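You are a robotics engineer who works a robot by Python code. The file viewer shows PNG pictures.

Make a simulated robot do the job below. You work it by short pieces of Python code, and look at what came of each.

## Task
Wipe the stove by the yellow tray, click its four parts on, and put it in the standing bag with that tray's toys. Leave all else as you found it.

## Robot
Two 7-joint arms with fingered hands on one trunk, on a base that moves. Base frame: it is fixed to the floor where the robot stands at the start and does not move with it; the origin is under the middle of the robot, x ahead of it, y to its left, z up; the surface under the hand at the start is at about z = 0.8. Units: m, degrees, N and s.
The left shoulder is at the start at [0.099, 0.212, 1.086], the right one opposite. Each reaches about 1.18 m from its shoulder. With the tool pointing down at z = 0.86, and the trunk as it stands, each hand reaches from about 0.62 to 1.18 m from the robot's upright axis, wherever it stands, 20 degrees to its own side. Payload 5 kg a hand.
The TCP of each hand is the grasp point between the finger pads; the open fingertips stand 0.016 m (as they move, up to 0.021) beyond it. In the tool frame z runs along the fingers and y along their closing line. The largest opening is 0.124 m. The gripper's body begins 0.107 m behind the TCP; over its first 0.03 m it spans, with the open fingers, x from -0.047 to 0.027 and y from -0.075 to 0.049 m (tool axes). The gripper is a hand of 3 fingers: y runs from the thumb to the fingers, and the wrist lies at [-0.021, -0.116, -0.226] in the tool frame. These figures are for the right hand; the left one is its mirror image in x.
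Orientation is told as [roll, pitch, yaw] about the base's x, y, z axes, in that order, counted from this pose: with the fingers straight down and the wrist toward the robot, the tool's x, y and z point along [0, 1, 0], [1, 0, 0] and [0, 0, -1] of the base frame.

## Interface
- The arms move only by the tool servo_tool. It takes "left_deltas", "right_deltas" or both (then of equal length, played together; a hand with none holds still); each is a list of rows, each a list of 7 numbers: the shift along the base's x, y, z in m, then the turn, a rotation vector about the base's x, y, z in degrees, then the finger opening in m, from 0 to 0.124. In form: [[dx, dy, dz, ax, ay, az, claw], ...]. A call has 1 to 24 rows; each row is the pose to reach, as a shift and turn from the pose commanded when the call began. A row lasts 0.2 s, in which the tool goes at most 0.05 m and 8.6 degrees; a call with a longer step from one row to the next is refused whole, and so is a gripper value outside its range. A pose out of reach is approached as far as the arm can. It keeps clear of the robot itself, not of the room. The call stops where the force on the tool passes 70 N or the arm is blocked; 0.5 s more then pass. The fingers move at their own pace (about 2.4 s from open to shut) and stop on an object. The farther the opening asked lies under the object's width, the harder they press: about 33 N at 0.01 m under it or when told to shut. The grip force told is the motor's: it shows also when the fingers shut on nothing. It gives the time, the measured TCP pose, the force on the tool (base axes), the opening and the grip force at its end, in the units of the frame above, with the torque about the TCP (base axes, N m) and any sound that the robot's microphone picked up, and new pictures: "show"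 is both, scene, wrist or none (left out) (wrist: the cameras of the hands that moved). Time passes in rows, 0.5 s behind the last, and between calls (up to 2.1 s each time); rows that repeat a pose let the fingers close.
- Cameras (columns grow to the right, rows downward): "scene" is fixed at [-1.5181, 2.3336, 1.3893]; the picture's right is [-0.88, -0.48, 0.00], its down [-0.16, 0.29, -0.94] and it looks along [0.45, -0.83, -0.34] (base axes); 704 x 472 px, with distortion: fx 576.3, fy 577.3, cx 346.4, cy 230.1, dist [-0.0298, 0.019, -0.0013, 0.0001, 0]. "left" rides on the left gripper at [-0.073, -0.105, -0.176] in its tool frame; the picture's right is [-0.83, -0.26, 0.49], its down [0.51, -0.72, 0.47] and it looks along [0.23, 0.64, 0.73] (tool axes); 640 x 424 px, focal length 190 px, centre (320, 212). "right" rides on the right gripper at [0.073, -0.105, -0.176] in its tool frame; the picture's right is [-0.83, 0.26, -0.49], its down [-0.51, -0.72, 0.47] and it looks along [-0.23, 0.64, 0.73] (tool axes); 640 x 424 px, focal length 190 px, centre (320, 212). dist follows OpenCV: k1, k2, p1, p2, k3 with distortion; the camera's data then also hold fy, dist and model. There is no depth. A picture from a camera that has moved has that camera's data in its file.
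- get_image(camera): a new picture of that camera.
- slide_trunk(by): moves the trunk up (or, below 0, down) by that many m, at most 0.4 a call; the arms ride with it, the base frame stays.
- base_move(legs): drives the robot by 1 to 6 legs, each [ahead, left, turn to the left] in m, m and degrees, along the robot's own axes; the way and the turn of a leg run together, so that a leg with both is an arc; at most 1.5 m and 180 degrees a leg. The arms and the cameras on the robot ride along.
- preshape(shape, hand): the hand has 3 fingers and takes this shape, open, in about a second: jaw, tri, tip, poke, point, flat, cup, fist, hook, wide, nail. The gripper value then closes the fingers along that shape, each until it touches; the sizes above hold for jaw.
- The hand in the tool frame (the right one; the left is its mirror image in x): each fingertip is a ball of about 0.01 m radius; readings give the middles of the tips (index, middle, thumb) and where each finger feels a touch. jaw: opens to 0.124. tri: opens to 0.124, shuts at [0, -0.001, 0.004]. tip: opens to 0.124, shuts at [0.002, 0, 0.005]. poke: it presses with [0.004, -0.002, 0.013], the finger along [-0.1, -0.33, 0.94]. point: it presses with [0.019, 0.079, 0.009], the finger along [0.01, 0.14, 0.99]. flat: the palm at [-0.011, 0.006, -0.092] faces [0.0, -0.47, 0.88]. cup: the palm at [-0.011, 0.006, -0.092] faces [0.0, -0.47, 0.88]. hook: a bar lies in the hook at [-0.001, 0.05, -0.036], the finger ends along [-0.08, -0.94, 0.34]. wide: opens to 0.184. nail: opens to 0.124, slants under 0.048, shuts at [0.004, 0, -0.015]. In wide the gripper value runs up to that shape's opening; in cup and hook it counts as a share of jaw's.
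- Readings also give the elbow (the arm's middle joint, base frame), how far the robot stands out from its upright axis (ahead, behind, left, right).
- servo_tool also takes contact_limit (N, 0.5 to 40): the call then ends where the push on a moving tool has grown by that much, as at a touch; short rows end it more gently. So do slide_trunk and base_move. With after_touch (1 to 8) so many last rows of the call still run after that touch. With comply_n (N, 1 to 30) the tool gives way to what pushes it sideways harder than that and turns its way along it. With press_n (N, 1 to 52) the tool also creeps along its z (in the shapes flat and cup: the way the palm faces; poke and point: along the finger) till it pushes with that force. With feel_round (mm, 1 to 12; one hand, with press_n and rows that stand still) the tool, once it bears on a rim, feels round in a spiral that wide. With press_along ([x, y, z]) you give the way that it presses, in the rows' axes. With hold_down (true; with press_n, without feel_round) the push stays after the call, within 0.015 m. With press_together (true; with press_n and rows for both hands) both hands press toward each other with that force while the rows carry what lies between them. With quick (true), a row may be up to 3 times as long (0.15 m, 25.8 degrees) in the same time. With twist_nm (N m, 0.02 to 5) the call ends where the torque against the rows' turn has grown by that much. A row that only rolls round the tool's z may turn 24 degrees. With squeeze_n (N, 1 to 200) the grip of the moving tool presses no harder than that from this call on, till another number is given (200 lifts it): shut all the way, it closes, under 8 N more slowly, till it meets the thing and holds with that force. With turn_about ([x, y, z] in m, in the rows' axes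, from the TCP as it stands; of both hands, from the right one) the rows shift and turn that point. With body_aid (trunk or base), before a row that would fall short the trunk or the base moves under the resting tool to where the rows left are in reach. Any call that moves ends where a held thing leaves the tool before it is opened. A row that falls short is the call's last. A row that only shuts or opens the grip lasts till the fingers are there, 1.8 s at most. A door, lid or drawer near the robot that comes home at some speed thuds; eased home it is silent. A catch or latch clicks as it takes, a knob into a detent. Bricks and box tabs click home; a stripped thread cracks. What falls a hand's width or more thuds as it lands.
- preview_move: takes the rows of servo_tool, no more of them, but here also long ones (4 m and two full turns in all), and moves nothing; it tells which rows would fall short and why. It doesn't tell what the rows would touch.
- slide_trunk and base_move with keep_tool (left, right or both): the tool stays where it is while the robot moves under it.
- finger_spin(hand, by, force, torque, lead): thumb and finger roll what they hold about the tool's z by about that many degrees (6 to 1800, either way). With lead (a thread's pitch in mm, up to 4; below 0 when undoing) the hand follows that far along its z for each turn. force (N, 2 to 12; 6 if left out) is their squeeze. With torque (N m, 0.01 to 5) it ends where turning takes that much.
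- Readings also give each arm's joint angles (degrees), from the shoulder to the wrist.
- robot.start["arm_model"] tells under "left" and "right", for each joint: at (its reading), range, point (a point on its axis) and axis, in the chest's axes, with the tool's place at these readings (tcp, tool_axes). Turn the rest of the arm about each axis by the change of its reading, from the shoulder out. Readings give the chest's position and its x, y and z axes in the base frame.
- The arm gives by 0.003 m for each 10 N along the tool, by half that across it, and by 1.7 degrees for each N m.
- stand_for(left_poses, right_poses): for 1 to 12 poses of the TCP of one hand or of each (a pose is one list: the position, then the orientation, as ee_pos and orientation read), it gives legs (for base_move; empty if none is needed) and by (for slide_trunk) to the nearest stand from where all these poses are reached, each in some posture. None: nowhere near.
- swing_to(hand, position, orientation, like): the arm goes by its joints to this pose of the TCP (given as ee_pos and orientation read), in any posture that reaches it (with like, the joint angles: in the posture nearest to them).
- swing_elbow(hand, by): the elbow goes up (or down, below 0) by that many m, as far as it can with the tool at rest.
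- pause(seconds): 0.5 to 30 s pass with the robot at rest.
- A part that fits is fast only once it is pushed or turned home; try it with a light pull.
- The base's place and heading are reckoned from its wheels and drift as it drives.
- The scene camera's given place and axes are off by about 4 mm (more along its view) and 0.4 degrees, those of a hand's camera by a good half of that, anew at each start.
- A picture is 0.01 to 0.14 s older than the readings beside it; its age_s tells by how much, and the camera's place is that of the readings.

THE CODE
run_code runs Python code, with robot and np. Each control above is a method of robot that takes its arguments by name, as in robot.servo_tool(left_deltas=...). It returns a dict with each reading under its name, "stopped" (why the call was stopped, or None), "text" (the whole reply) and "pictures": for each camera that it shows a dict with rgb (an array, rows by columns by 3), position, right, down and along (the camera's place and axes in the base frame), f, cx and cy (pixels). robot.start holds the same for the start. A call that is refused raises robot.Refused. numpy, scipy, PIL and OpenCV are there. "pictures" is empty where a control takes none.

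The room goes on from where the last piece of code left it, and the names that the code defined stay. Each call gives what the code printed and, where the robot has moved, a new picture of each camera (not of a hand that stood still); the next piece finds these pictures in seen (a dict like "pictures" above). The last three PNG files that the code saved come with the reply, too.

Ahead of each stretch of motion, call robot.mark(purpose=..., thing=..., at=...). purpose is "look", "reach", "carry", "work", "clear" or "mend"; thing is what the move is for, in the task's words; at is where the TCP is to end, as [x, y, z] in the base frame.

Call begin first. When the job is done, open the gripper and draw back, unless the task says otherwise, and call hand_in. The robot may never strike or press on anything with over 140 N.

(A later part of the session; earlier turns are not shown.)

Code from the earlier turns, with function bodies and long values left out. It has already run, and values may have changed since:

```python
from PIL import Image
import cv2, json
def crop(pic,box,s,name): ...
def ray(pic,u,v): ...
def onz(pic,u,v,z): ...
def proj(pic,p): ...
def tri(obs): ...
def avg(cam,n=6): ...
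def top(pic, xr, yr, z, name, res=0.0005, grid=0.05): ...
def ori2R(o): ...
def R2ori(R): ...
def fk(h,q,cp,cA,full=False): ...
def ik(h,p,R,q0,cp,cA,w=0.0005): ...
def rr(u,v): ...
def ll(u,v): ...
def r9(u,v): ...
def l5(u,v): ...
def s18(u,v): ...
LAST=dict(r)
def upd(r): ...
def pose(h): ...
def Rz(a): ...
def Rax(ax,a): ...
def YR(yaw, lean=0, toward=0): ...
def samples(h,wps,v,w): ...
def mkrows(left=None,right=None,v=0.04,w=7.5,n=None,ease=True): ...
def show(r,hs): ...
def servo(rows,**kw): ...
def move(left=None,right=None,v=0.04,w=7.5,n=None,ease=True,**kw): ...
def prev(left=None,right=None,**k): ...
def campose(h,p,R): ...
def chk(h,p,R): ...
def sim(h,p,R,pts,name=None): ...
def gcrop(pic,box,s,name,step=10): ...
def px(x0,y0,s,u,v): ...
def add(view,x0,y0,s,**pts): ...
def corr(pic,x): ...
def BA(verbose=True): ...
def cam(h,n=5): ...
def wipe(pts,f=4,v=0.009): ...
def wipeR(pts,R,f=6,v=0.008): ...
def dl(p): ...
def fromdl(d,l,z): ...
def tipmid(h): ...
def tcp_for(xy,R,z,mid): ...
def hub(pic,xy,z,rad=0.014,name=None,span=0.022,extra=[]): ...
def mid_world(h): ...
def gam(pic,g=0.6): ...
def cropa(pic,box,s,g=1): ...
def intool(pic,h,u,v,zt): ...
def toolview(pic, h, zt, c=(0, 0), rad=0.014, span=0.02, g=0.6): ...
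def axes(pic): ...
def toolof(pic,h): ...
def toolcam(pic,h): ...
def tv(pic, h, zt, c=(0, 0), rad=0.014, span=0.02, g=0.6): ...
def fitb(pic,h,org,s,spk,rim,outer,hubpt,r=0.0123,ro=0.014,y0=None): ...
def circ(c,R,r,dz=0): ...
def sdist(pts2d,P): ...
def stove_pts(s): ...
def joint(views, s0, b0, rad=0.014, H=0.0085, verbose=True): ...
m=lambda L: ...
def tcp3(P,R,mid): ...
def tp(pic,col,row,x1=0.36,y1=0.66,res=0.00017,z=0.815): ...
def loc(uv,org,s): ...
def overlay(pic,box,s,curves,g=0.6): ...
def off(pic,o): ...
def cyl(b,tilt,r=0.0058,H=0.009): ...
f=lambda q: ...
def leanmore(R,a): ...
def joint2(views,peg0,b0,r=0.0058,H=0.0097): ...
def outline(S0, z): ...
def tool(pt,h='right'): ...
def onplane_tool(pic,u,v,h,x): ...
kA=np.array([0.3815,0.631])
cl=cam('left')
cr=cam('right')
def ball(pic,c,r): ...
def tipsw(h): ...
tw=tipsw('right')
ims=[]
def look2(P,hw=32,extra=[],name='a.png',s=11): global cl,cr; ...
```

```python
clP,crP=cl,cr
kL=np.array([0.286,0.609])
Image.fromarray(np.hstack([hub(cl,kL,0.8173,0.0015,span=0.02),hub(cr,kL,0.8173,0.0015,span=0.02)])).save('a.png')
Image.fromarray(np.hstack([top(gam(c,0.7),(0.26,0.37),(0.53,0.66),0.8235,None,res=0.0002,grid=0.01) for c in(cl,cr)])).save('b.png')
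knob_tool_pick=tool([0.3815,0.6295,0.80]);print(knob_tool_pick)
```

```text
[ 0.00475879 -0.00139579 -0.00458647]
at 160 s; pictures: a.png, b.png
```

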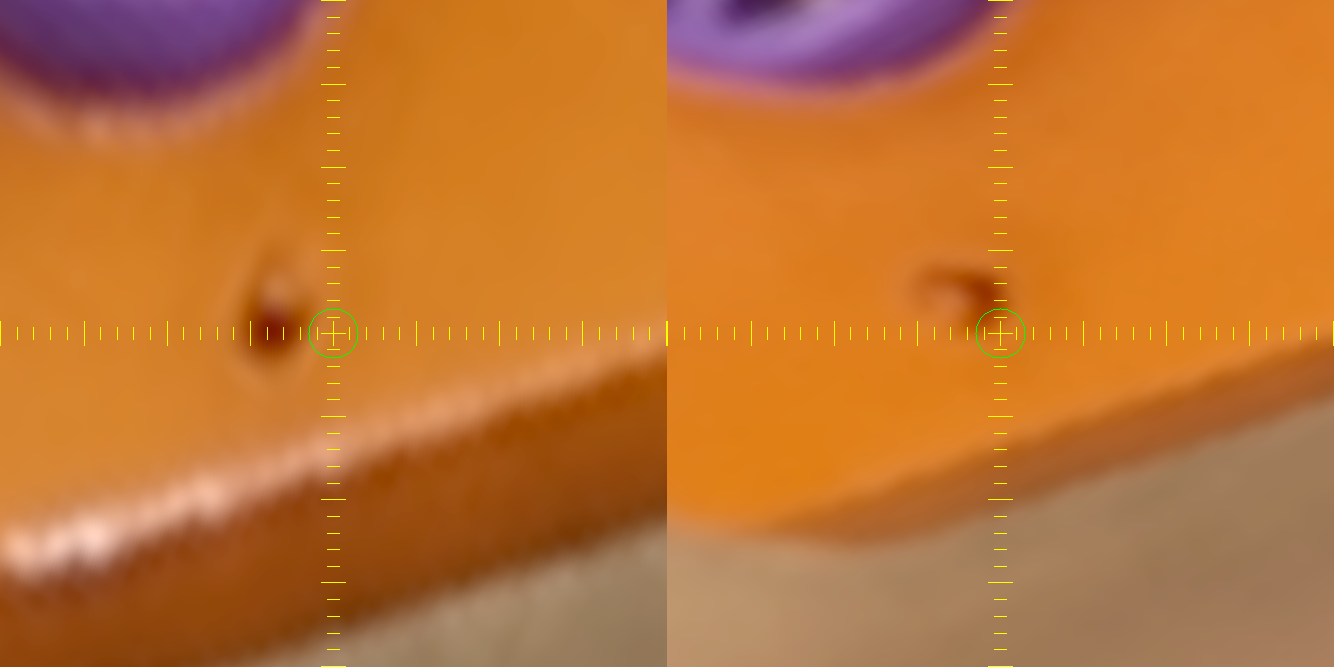

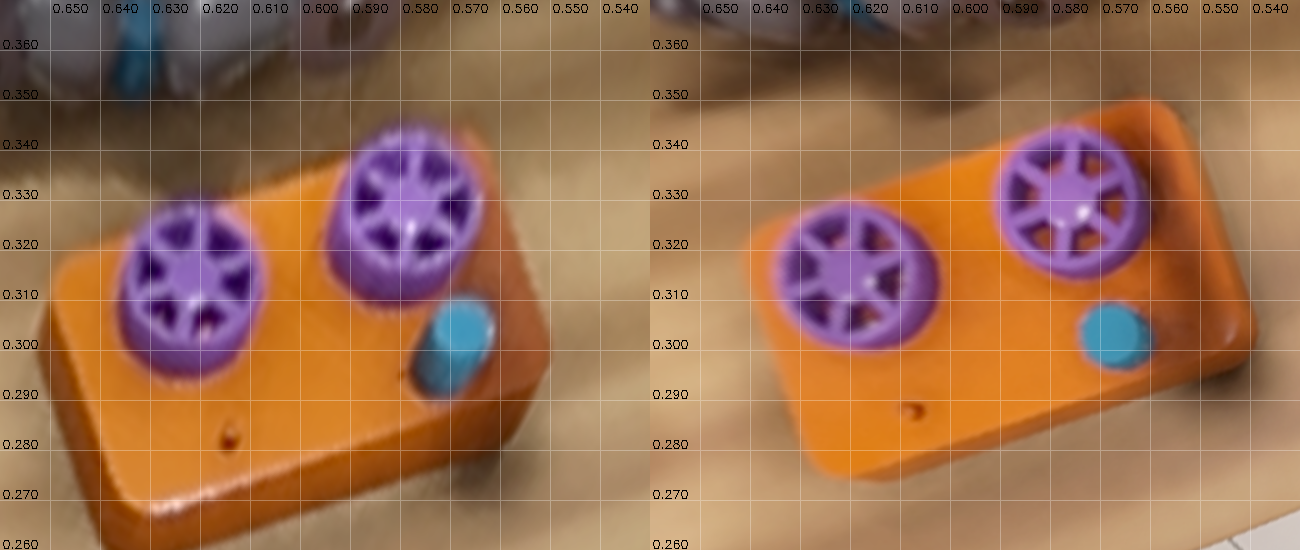

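```python
kL=np.array([0.288,0.612])
p,R=pose('right')
T=tcp3([*kL,0.8265],R,knob_tool_pick)
robot.mark(purpose="carry",thing="last stove knob",at=T.tolist())
d=T-p
pts=[[0,0,0.004],[0,0,0.012],[0,0,0.020],[-0.003,-0.001,0.028],[-0.012,-0.003,0.036],[-0.028,-0.006,0.042],[-0.048,-0.01,0.044],[-0.068,-0.014,0.043],[-0.084,-0.0165,0.040],[d[0],d[1],d[2]+0.004],list(d)]
print(T,d)
r=servo({'right_deltas':[list(x)+[0,0,0,0] for x in pts]})
print(LAST['right_fingertips'])
look2([*kL,0.826],hw=26,s=13)
```

```text
[0.2935 0.6133 0.8228] [-0.0935 -0.0175  0.0265]
t 163.3 stopped: None
  right [0.2941, 0.6125, 0.8225] [-9.9, 0.0, 89.0] F [-0.4, -0.1, 0.0] T [-0.01, -0.02, -0.01] open 0.0059 grip 3.5 elbow [0.2994, 0.0612, 0.978] q [111.0, 35.6, -75.2, 113.3, 65.8, -64.6, 7.8]
  > right_touch: [[0.0019, 0.0053, -0.0118], -, [0.0021, -0.0084, -0.0131]]
  > right joints allow a turn about the tool's z of: [100.0, -190.0]
[[0.0058, 0.0118, -0.014], [-0.0118, -0.0038, -0.0661], [0.0026, -0.0158, -0.0162]]
box (np.int64(396), np.int64(135), np.int64(448), np.int64(187))
box (np.int64(292), np.int64(221), np.int64(344), np.int64(273))
tips [[0.2862 0.6244 0.8353]
 [0.2885 0.5968 0.838 ]
 [0.2873 0.6106 0.8367]]
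at 163 s; pictures: scene, right, a.png
```

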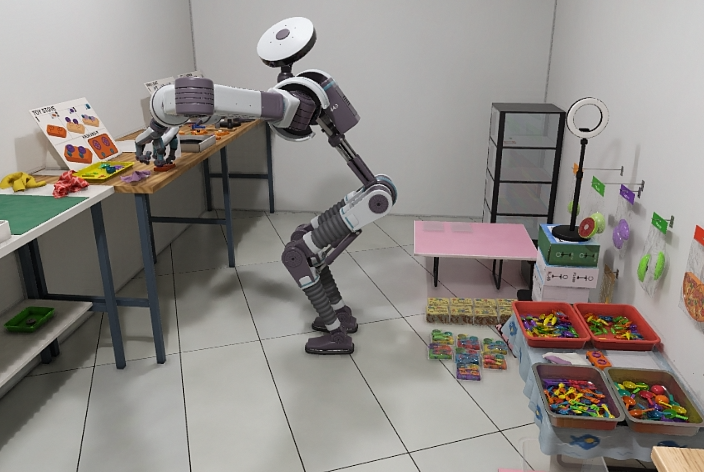

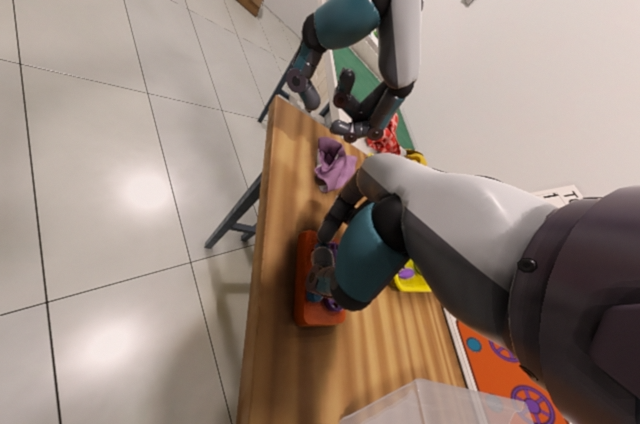

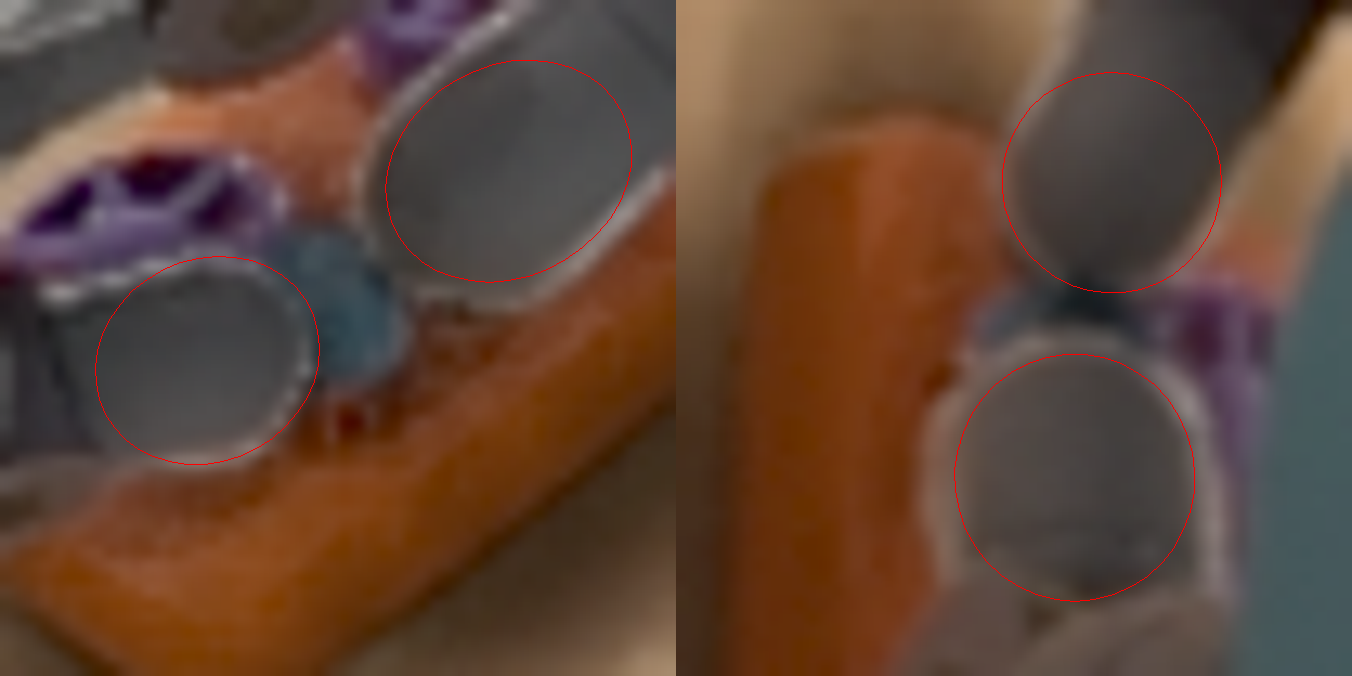

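```python
def avgf(camn,n=16):
    L=[]
    for i in range(n):
        r=robot.get_image(camera=camn);pic=r['pictures'][camn] if 'pictures' in r else r
        L.append(np.asarray(pic['rgb']).astype(float))
    return np.mean(L,0)
fl=avgf('left');fr=avgf('right')
def enh(f,bx,s,lo=10,hi=120):
    a=f[bx[1]:bx[3],bx[0]:bx[2]];a=cv2.resize(a,None,fx=s,fy=s,interpolation=cv2.INTER_CUBIC)
    return (np.clip((a-lo)/(hi-lo),0,1)**0.8*255).astype(np.uint8)
bl=(407,145,439,177);br=(302,229,334,261)
Image.fromarray(np.hstack([enh(fl,bl,22,0,90),enh(fr,br,22,0,100)])).save('a.png')
def ov(f,pic,bx,s,curves,lo=0,hi=90):
    im=enh(f,bx,s,lo,hi).copy()
    for c,col in curves:
        uv=(proj(pic,c)+.5-bx[:2])*s;cv2.polylines(im,[np.round(uv).astype(np.int32)],True,col,1)
    return im
p,R=pose('right');kb=p+R@knob_tool_pick;print(kb)
cv=cyl(kb,(0,0),H=0.0095)+[(c,(255,0,255)) for c,_ in cyl(np.r_[kL,0.815],(0,0),r=0.0013,H=0.005)]
Image.fromarray(np.hstack([ov(fl,cl,bl,22,cv),ov(fr,cr,br,22,cv,0,100)])).save('b.png')
```

```text
[0.2886 0.6112 0.8262]
at 163 s; pictures: a.png, b.png
```

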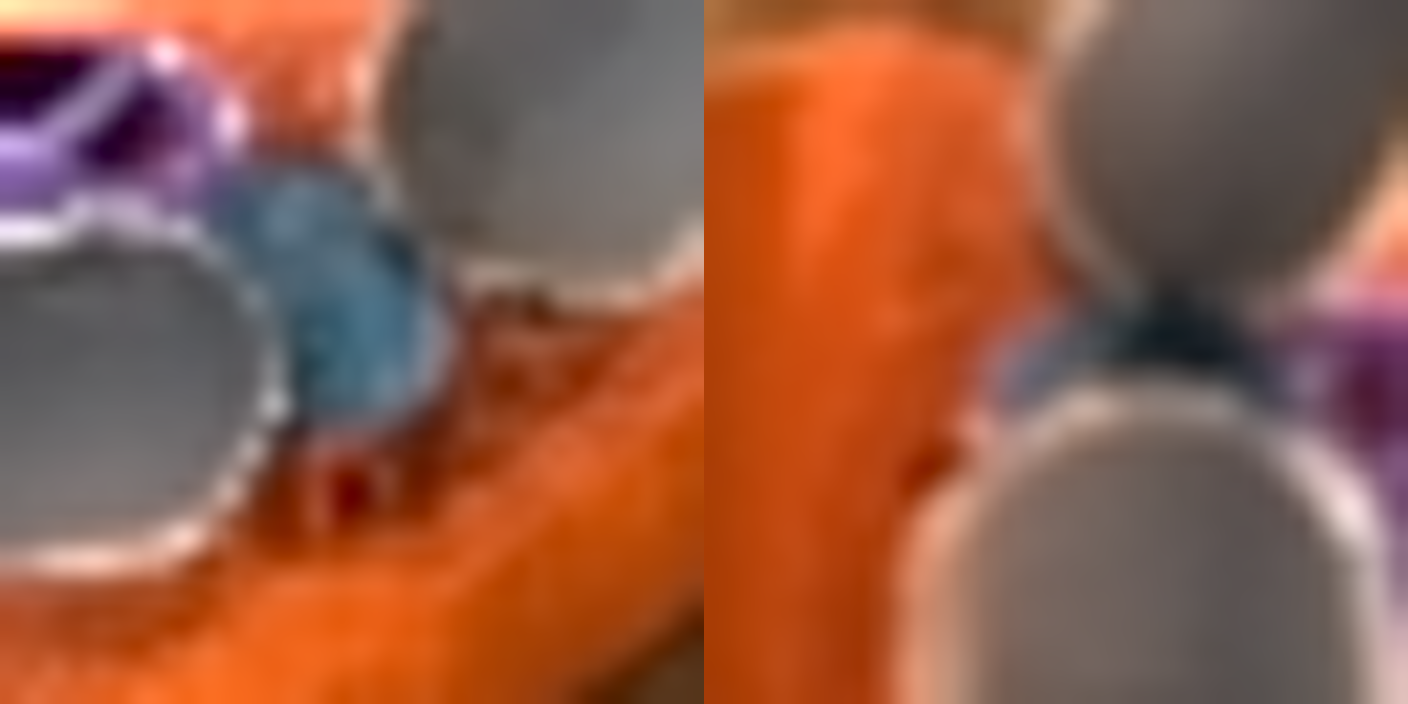

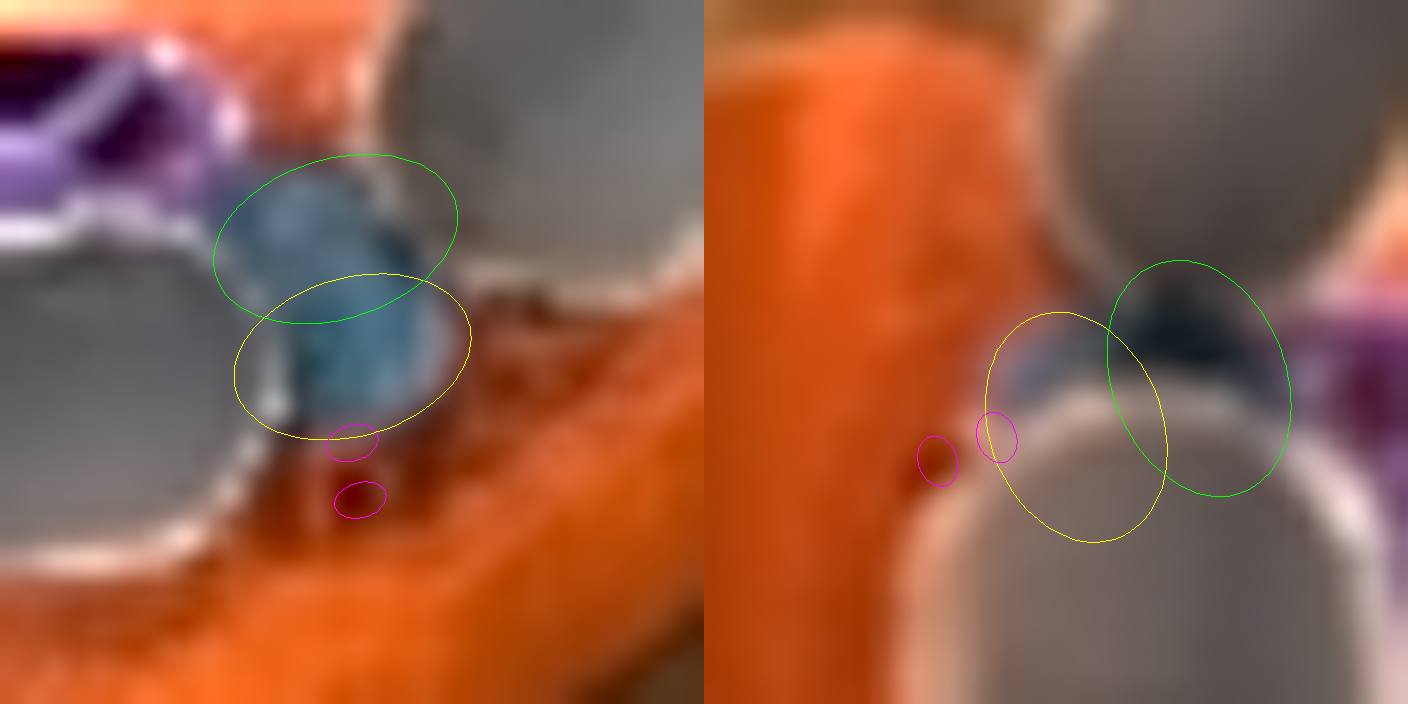

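```python
p,R=pose('right')
robot.mark(purpose="work",thing="last stove knob (click it on its peg)",at=(p+[-0.0008,0.0005,-0.011]).tolist())
r=servo({'right_deltas':[[-0.0008,0.0005,-0.003,0,0,0,0],[-0.0008,0.0005,-0.0052,0,0,0,0]]})
r=servo({'right_deltas':[[0,0,0,0,0,0,0]]*5},press_n=3,press_along=[0,0,-1])
print(LAST['right_fingertips'])
def lookk():
    global cl,cr,fl,fr
    cl=cam('left',1);cr=cam('right',1);fl=avgf('left',10);fr=avgf('right',10)
    p,R=pose('right');kb=p+R@knob_tool_pick;print('knob bottom by pose',kb)
    cv=cyl(kb,(0,0),H=0.0095)+[(c,(255,0,255)) for c,_ in cyl(np.r_[kL,0.815],(0,0),r=0.0013,H=0.005)]
    bl=(407,149,439,181)
    Image.fromarray(np.hstack([enh(fl,bl,22,0,90),enh(fr,br,22,0,100)])).save('a.png')
    Image.fromarray(np.hstack([ov(fl,cl,bl,22,cv),ov(fr,cr,br,22,cv,0,100)])).save('b.png')
lookk()
```

```text
t 163.9 stopped: None
  right [0.2926, 0.6134, 0.8182] [-9.9, 0.0, 89.0] F [0.7, 0.1, -0.9] T [0.01, 0.0, 0.01] open 0.0059 grip 3.4 elbow [0.2983, 0.0593, 0.9806] q [111.3, 35.6, -76.1, 113.3, 65.6, -64.0, 8.1]
  > right_touch: [[0.0019, 0.0058, -0.0114], -, [0.0025, -0.0085, -0.0128]]
  > right joints allow a turn about the tool's z of: [100.0, -180.0]
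t 165.2 stopped: None
  right [0.2923, 0.6143, 0.816] [-9.9, 0.0, 89.0] F [1.0, 0.0, 2.4] T [-0.03, 0.02, 0.0] open 0.0063 grip 6.9 elbow [0.3, 0.0604, 0.9774] q [111.1, 35.6, -76.2, 113.2, 65.4, -63.8, 8.0]
  > left_mean force: [0.04, -0.02, 0.02]
  > right_mean force: [0.5, 0.22, 2.05]
  > right_touch: [[0.0027, 0.005, -0.0113], -, [0.0022, -0.0071, -0.0148]]
  > right joints allow a turn about the tool's z of: [100.0, -170.0]
[[0.0057, 0.0121, -0.0148], [-0.0119, -0.0027, -0.0698], [0.0027, -0.0152, -0.0177]]
knob bottom by pose [0.2868 0.613  0.8197]
at 165 s; pictures: scene, right, a.png, b.png
```

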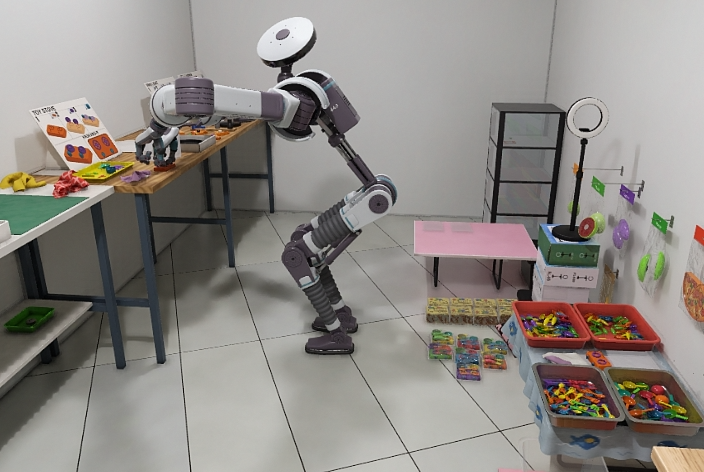

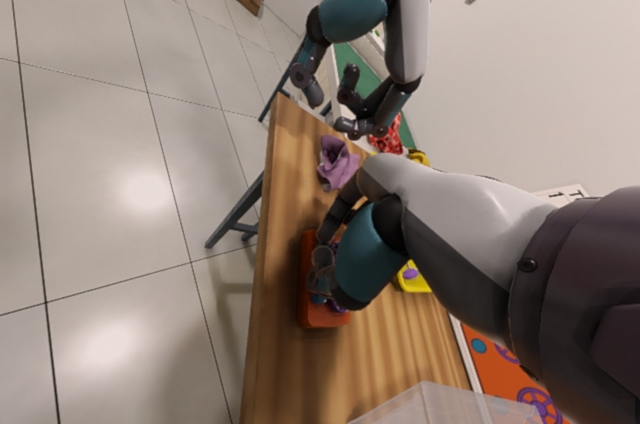

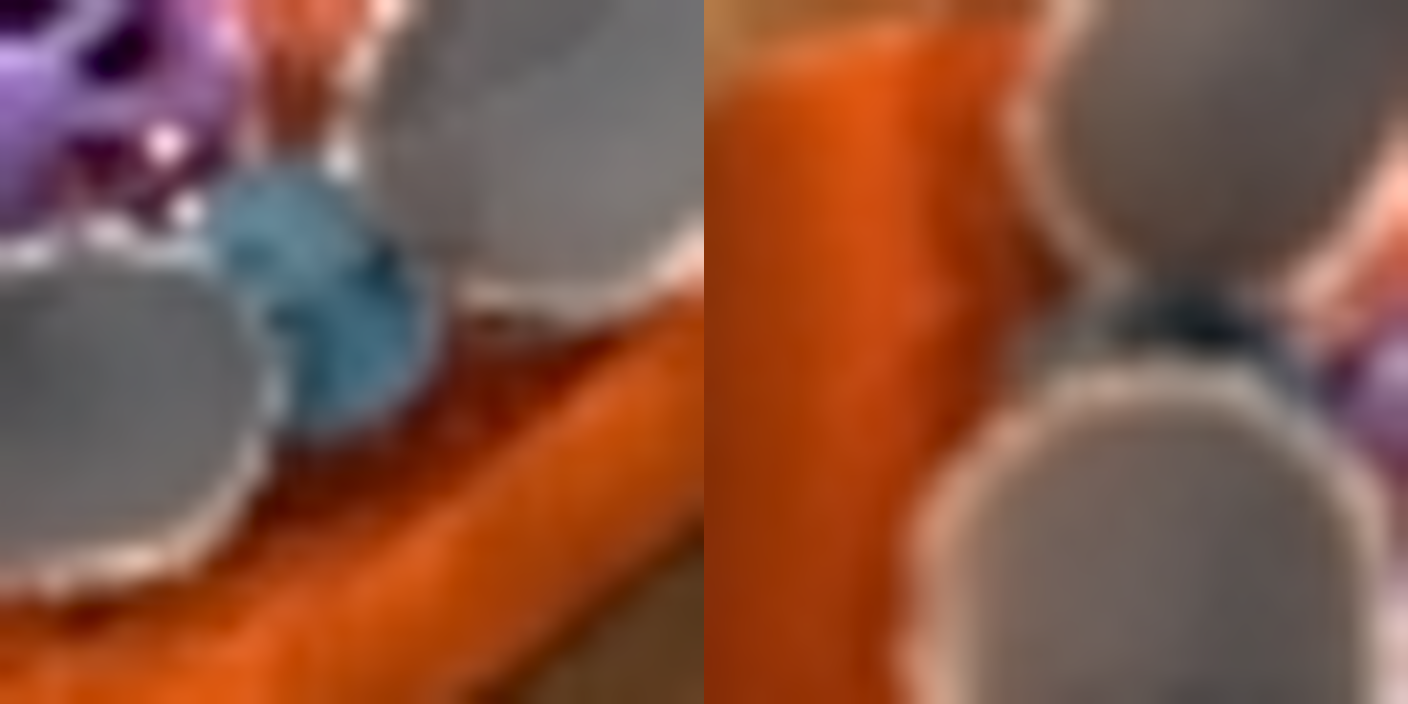

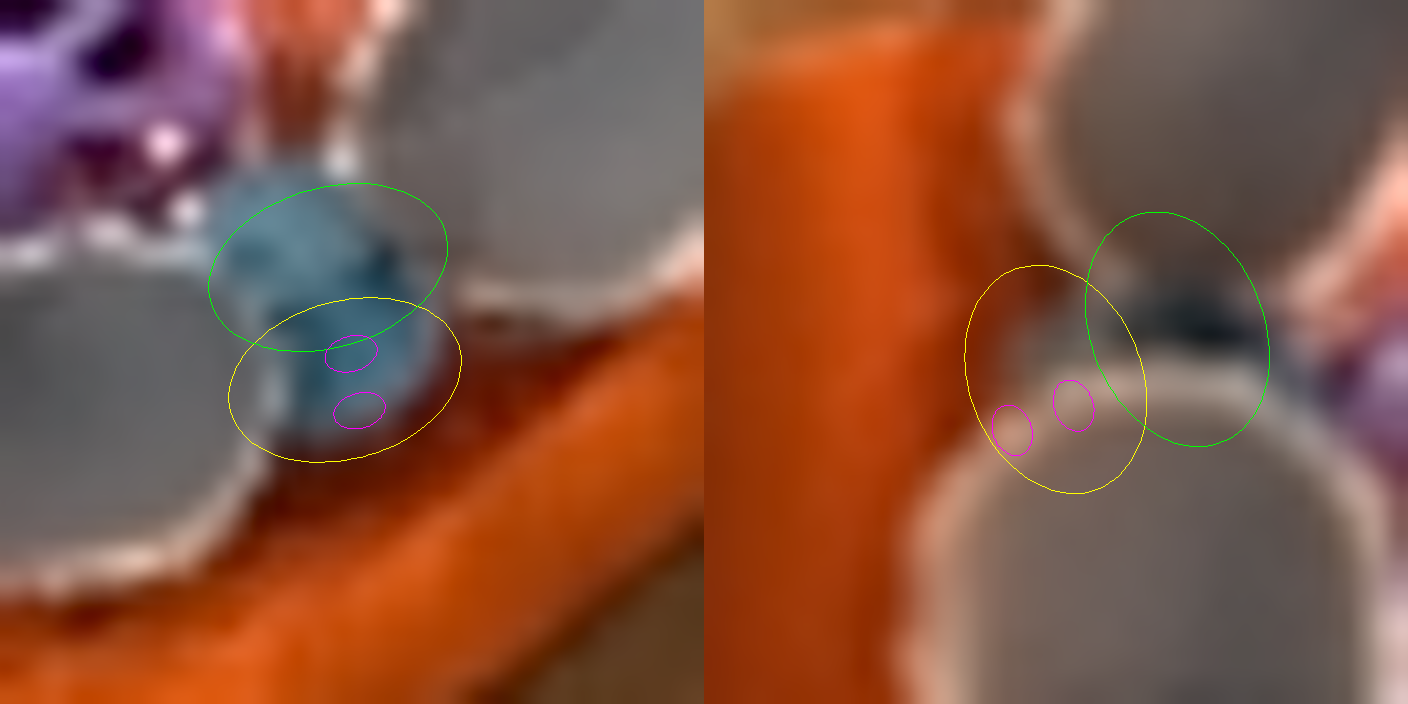

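```python
rows=[]
for i in range(10):
    a=-np.pi/2+2*np.pi*i/7;rr=0.0007+0.0006*i/9
    rows.append([rr*np.cos(a),-0.0003+rr*np.sin(a),0,0,0,0,0])
rows.append([0,-0.0003,0,0,0,0,0])
r=servo({'right_deltas':rows},press_n=2,press_along=[0,0,-1])
print(LAST['right_fingertips'])
lookk()
```

```text
t 168.0 stopped: None
  right [0.2931, 0.6126, 0.815] [-9.9, 0.0, 89.0] F [-0.7, 0.5, 0.5] T [0.01, 0.05, -0.01] open 0.0062 grip 3.2 elbow [0.2981, 0.0575, 0.9763] q [110.9, 35.8, -76.1, 113.4, 65.3, -63.9, 8.0]
  > right_touch: [[0.0027, 0.0025, -0.0131], -, [0.0032, -0.008, -0.0124]]
  > right joints allow a turn about the tool's z of: [100.0, -170.0]
[[0.0058, 0.0109, -0.0153], [-0.0117, -0.0038, -0.0652], [0.0031, -0.0157, -0.0171]]
knob bottom by pose [0.2876 0.6113 0.8187]
at 168 s; pictures: scene, a.png, b.png
```

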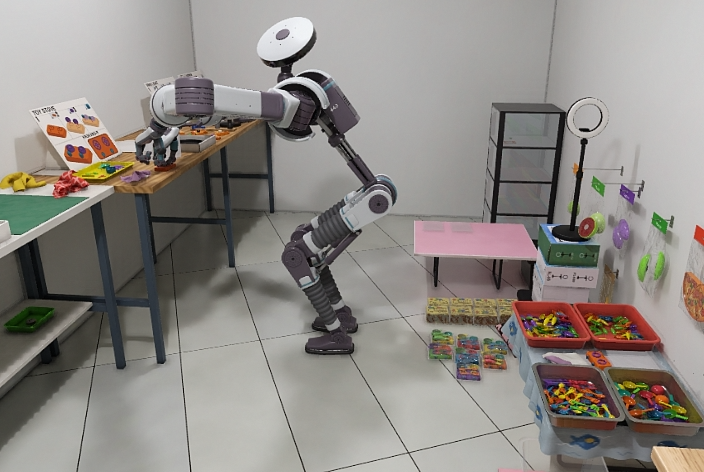

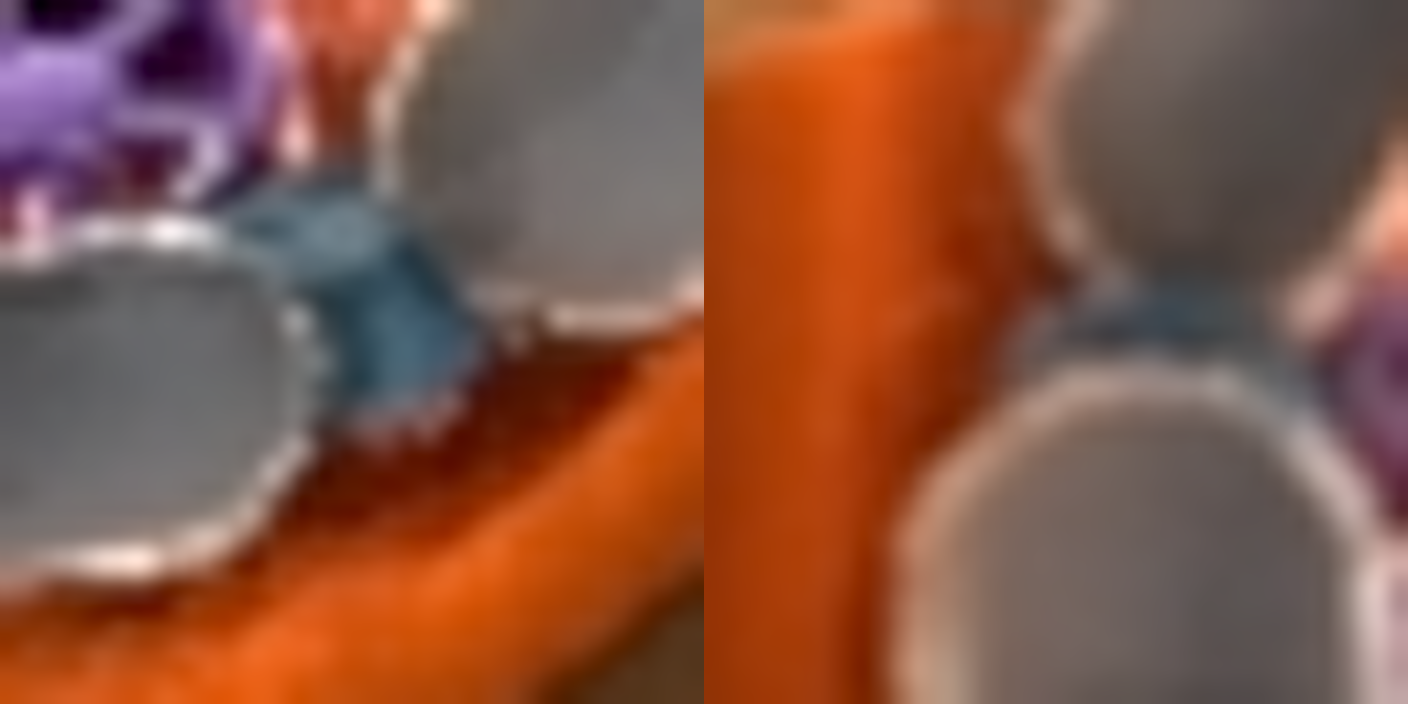

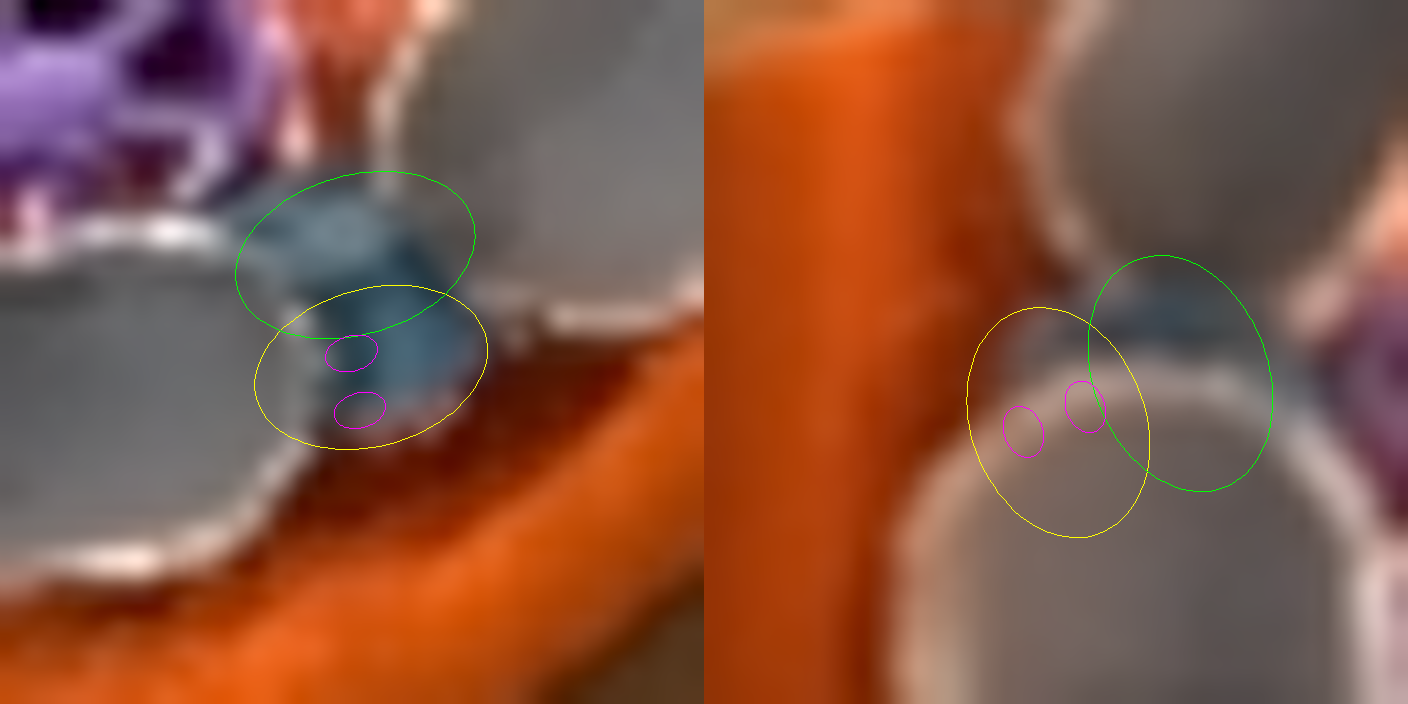

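```python
r=servo({'right_deltas':[[0,0,0,0,0,0,0]]*5},press_n=4,press_along=[0,0,-1])
print(LAST['right_fingertips'])
lookk()
```

```text
t 169.3 stopped: None
  right [0.2926, 0.6134, 0.8131] [-9.9, 0.0, 89.0] F [-0.1, -0.2, 2.4] T [-0.03, 0.01, 0.0] open 0.0052 grip 7.1 elbow [0.2998, 0.0578, 0.9754] q [110.7, 35.8, -76.1, 113.4, 65.2, -63.8, 8.0]
  > left_mean force: [-0.13, -0.15, -0.31]
  > right_mean force: [0.32, -0.38, 2.38]
  > right_touch: [[0.0041, 0.0042, -0.0085], -, [0.0037, -0.0079, -0.0096]]
  > right joints allow a turn about the tool's z of: [100.0, -170.0]
[[0.0058, 0.0109, -0.0153], [-0.0119, -0.0024, -0.0701], [0.003, -0.015, -0.0162]]
knob bottom by pose [0.2871 0.6121 0.8168]
at 169 s; pictures: scene, a.png, b.png
```

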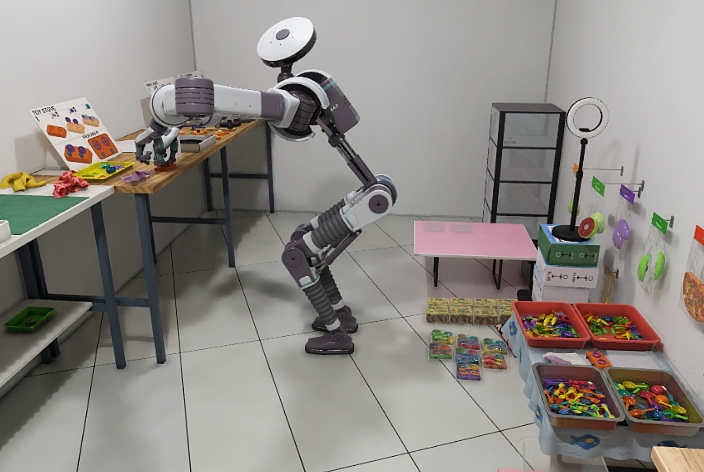

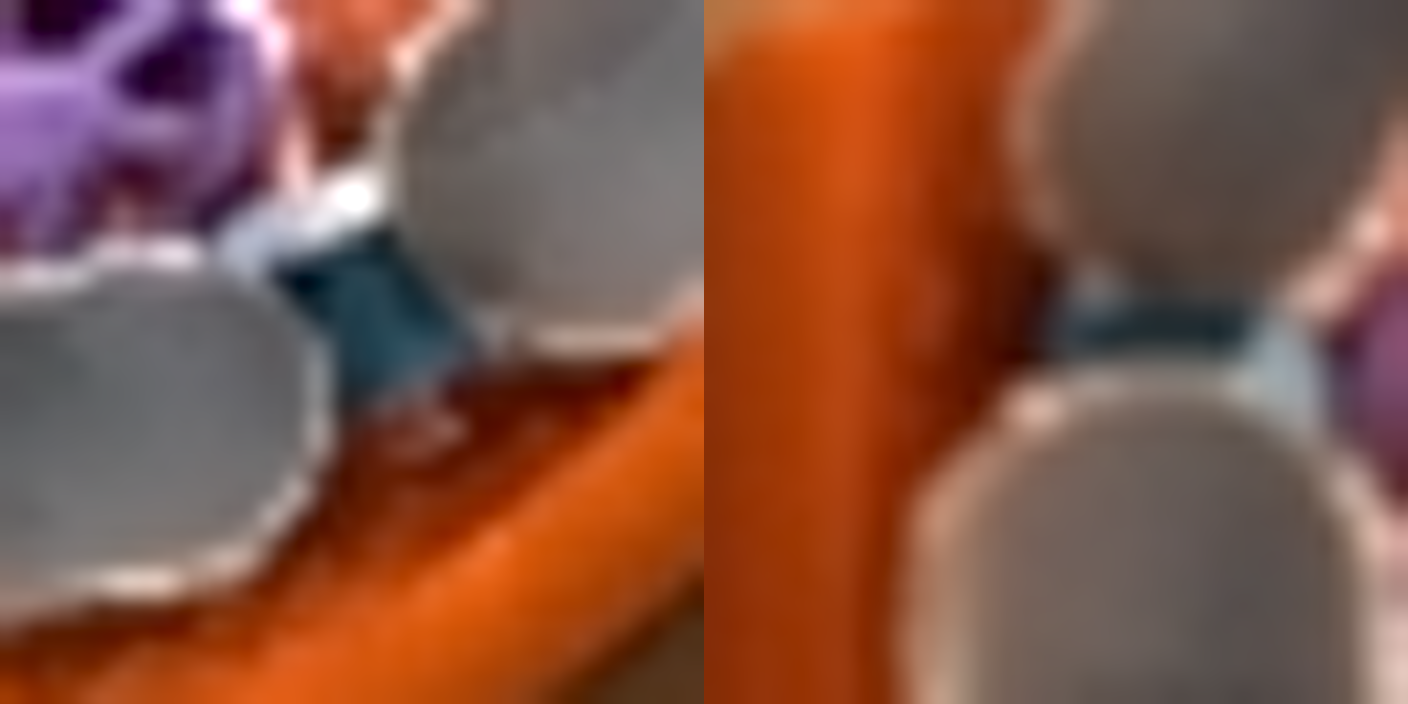

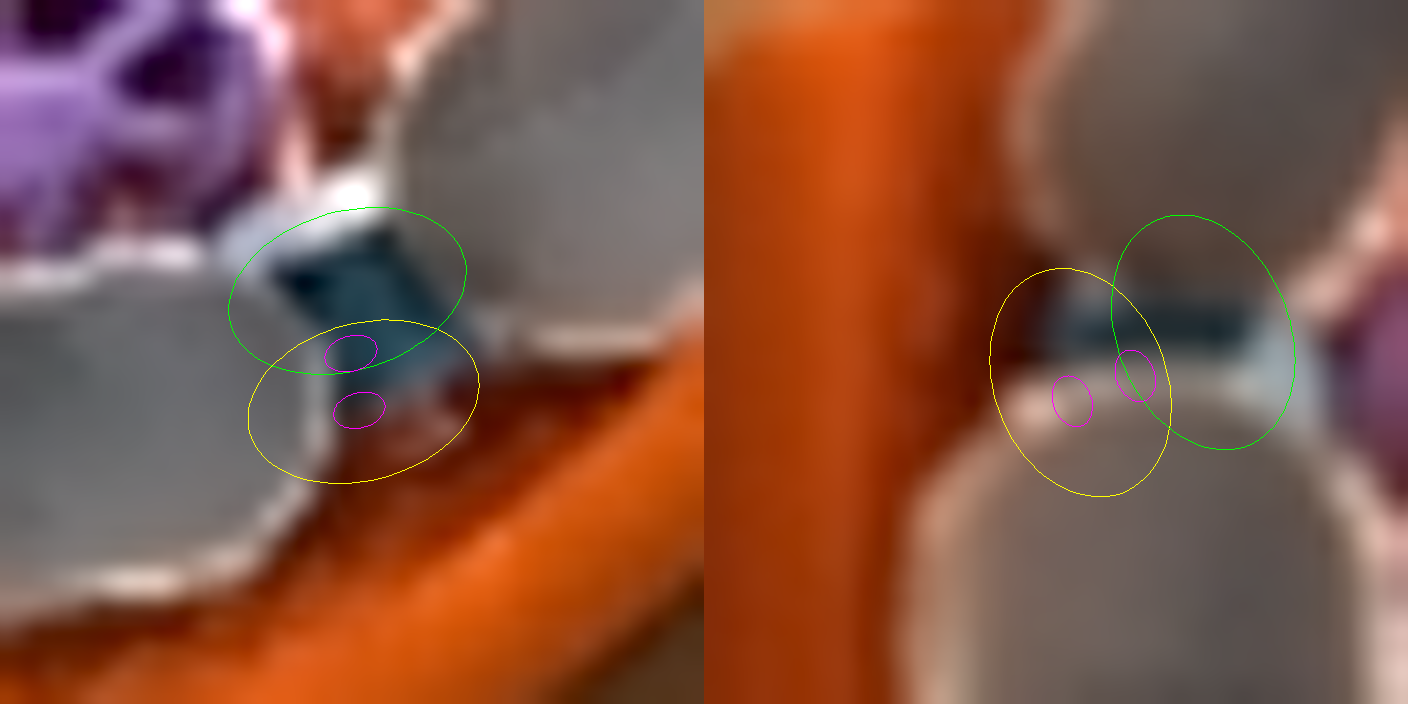

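```python
cl=cam('left',8);cr=cam('right',8)
fl=avgf('left',20);fr=avgf('right',20)
BL=(380,115,490,195);BR=(285,215,365,340)
Image.fromarray(enh(fl,BL,12,0,130)).save('a.png')
Image.fromarray(enh(fr,BR,8,0,130)).save('b.png')
bl=(407,149,439,181)
def lum(f,bx,s,lo,hi):
    a=f[bx[1]:bx[3],bx[0]:bx[2]]@np.array([0.299,0.587,0.114]);a=cv2.resize(a,None,fx=s,fy=s,interpolation=cv2.INTER_CUBIC)
    return np.repeat((np.clip((a-lo)/(hi-lo),0,1)*255).astype(np.uint8)[...,None],3,2)
Image.fromarray(np.hstack([lum(fl,bl,22,0,55),lum(fr,br,22,0,60)])).save('c.png')
```

```text
at 169 s; pictures: a.png, b.png, c.png
```

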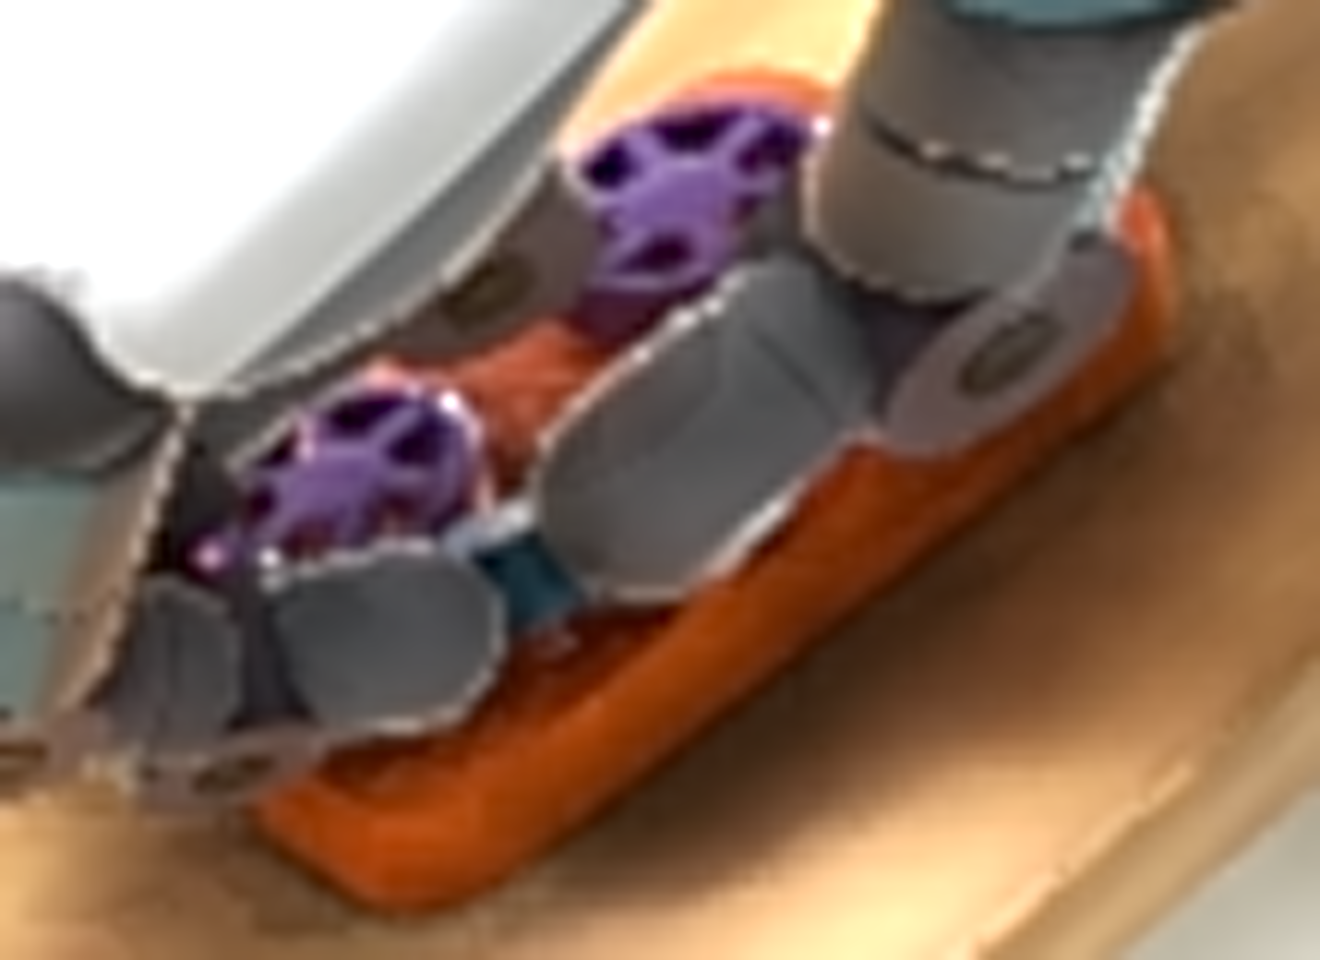

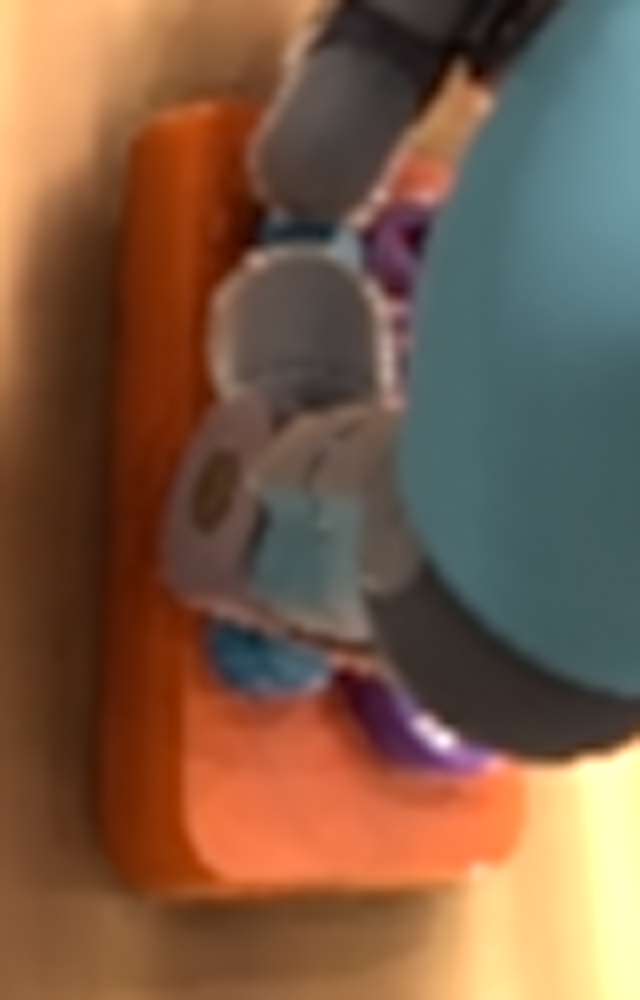

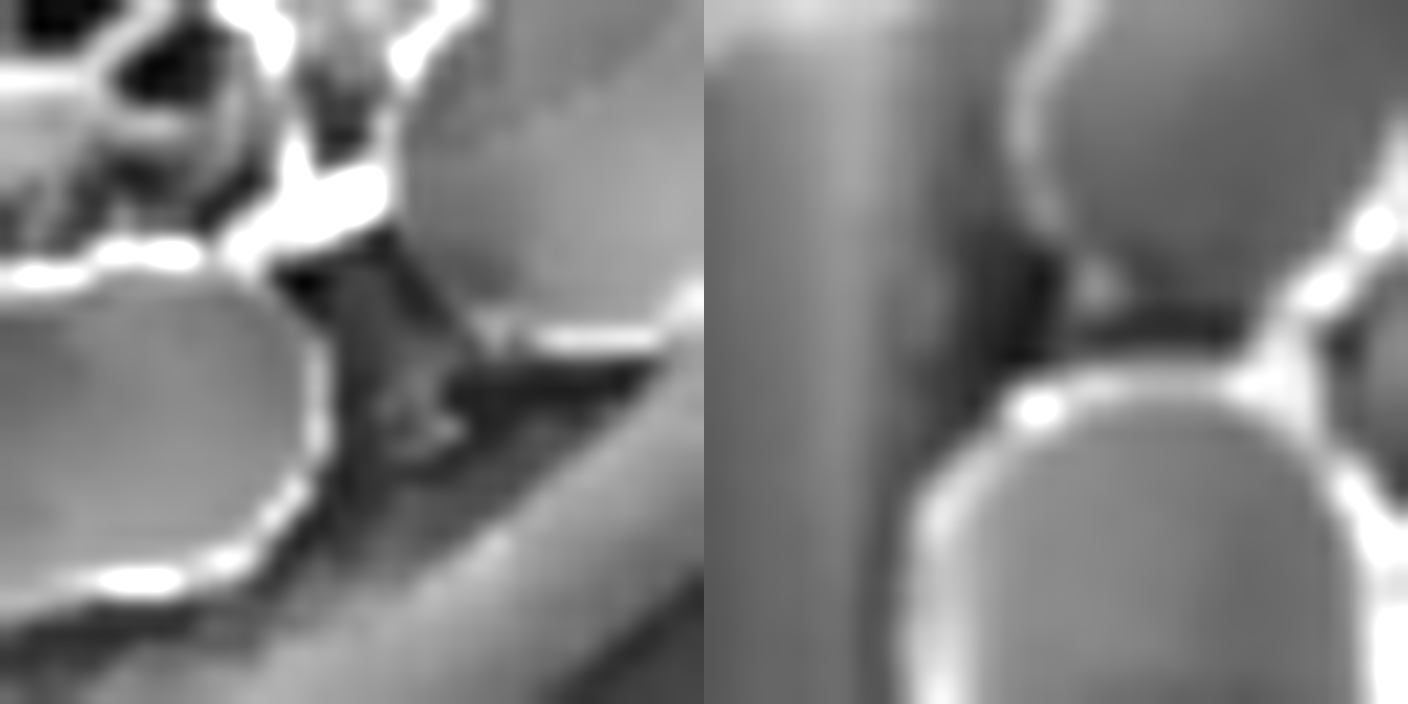

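```python
CL=dict(clP)  # the left hand has not moved: keep one camera pose
def withf(f,pic=None):
    c=dict(pic or CL);c['rgb']=np.clip(f*2.0,0,255).astype(np.uint8);return c
A=top(gam(clP,0.8),(0.26,0.36),(0.54,0.66),0.8235,None,res=0.00018,grid=0.01)
B=top(withf(fl),(0.26,0.36),(0.54,0.66),0.8235,None,res=0.00018,grid=0.01)
Image.fromarray(np.hstack([A,B])).save('a.png')
A=top(gam(clP,0.8),(0.26,0.31),(0.585,0.645),0.815,None,res=0.00009,grid=0.005)
B=top(withf(fl),(0.26,0.31),(0.585,0.645),0.815,None,res=0.00009,grid=0.005)
Image.fromarray(np.hstack([A,B])).save('b.png')
print(CL['position'],cr['position'])
```

```text
[0.1186959  0.67034899 1.02832362] [0.18988592 0.50754827 0.97356068]
at 169 s; pictures: a.png, b.png
```

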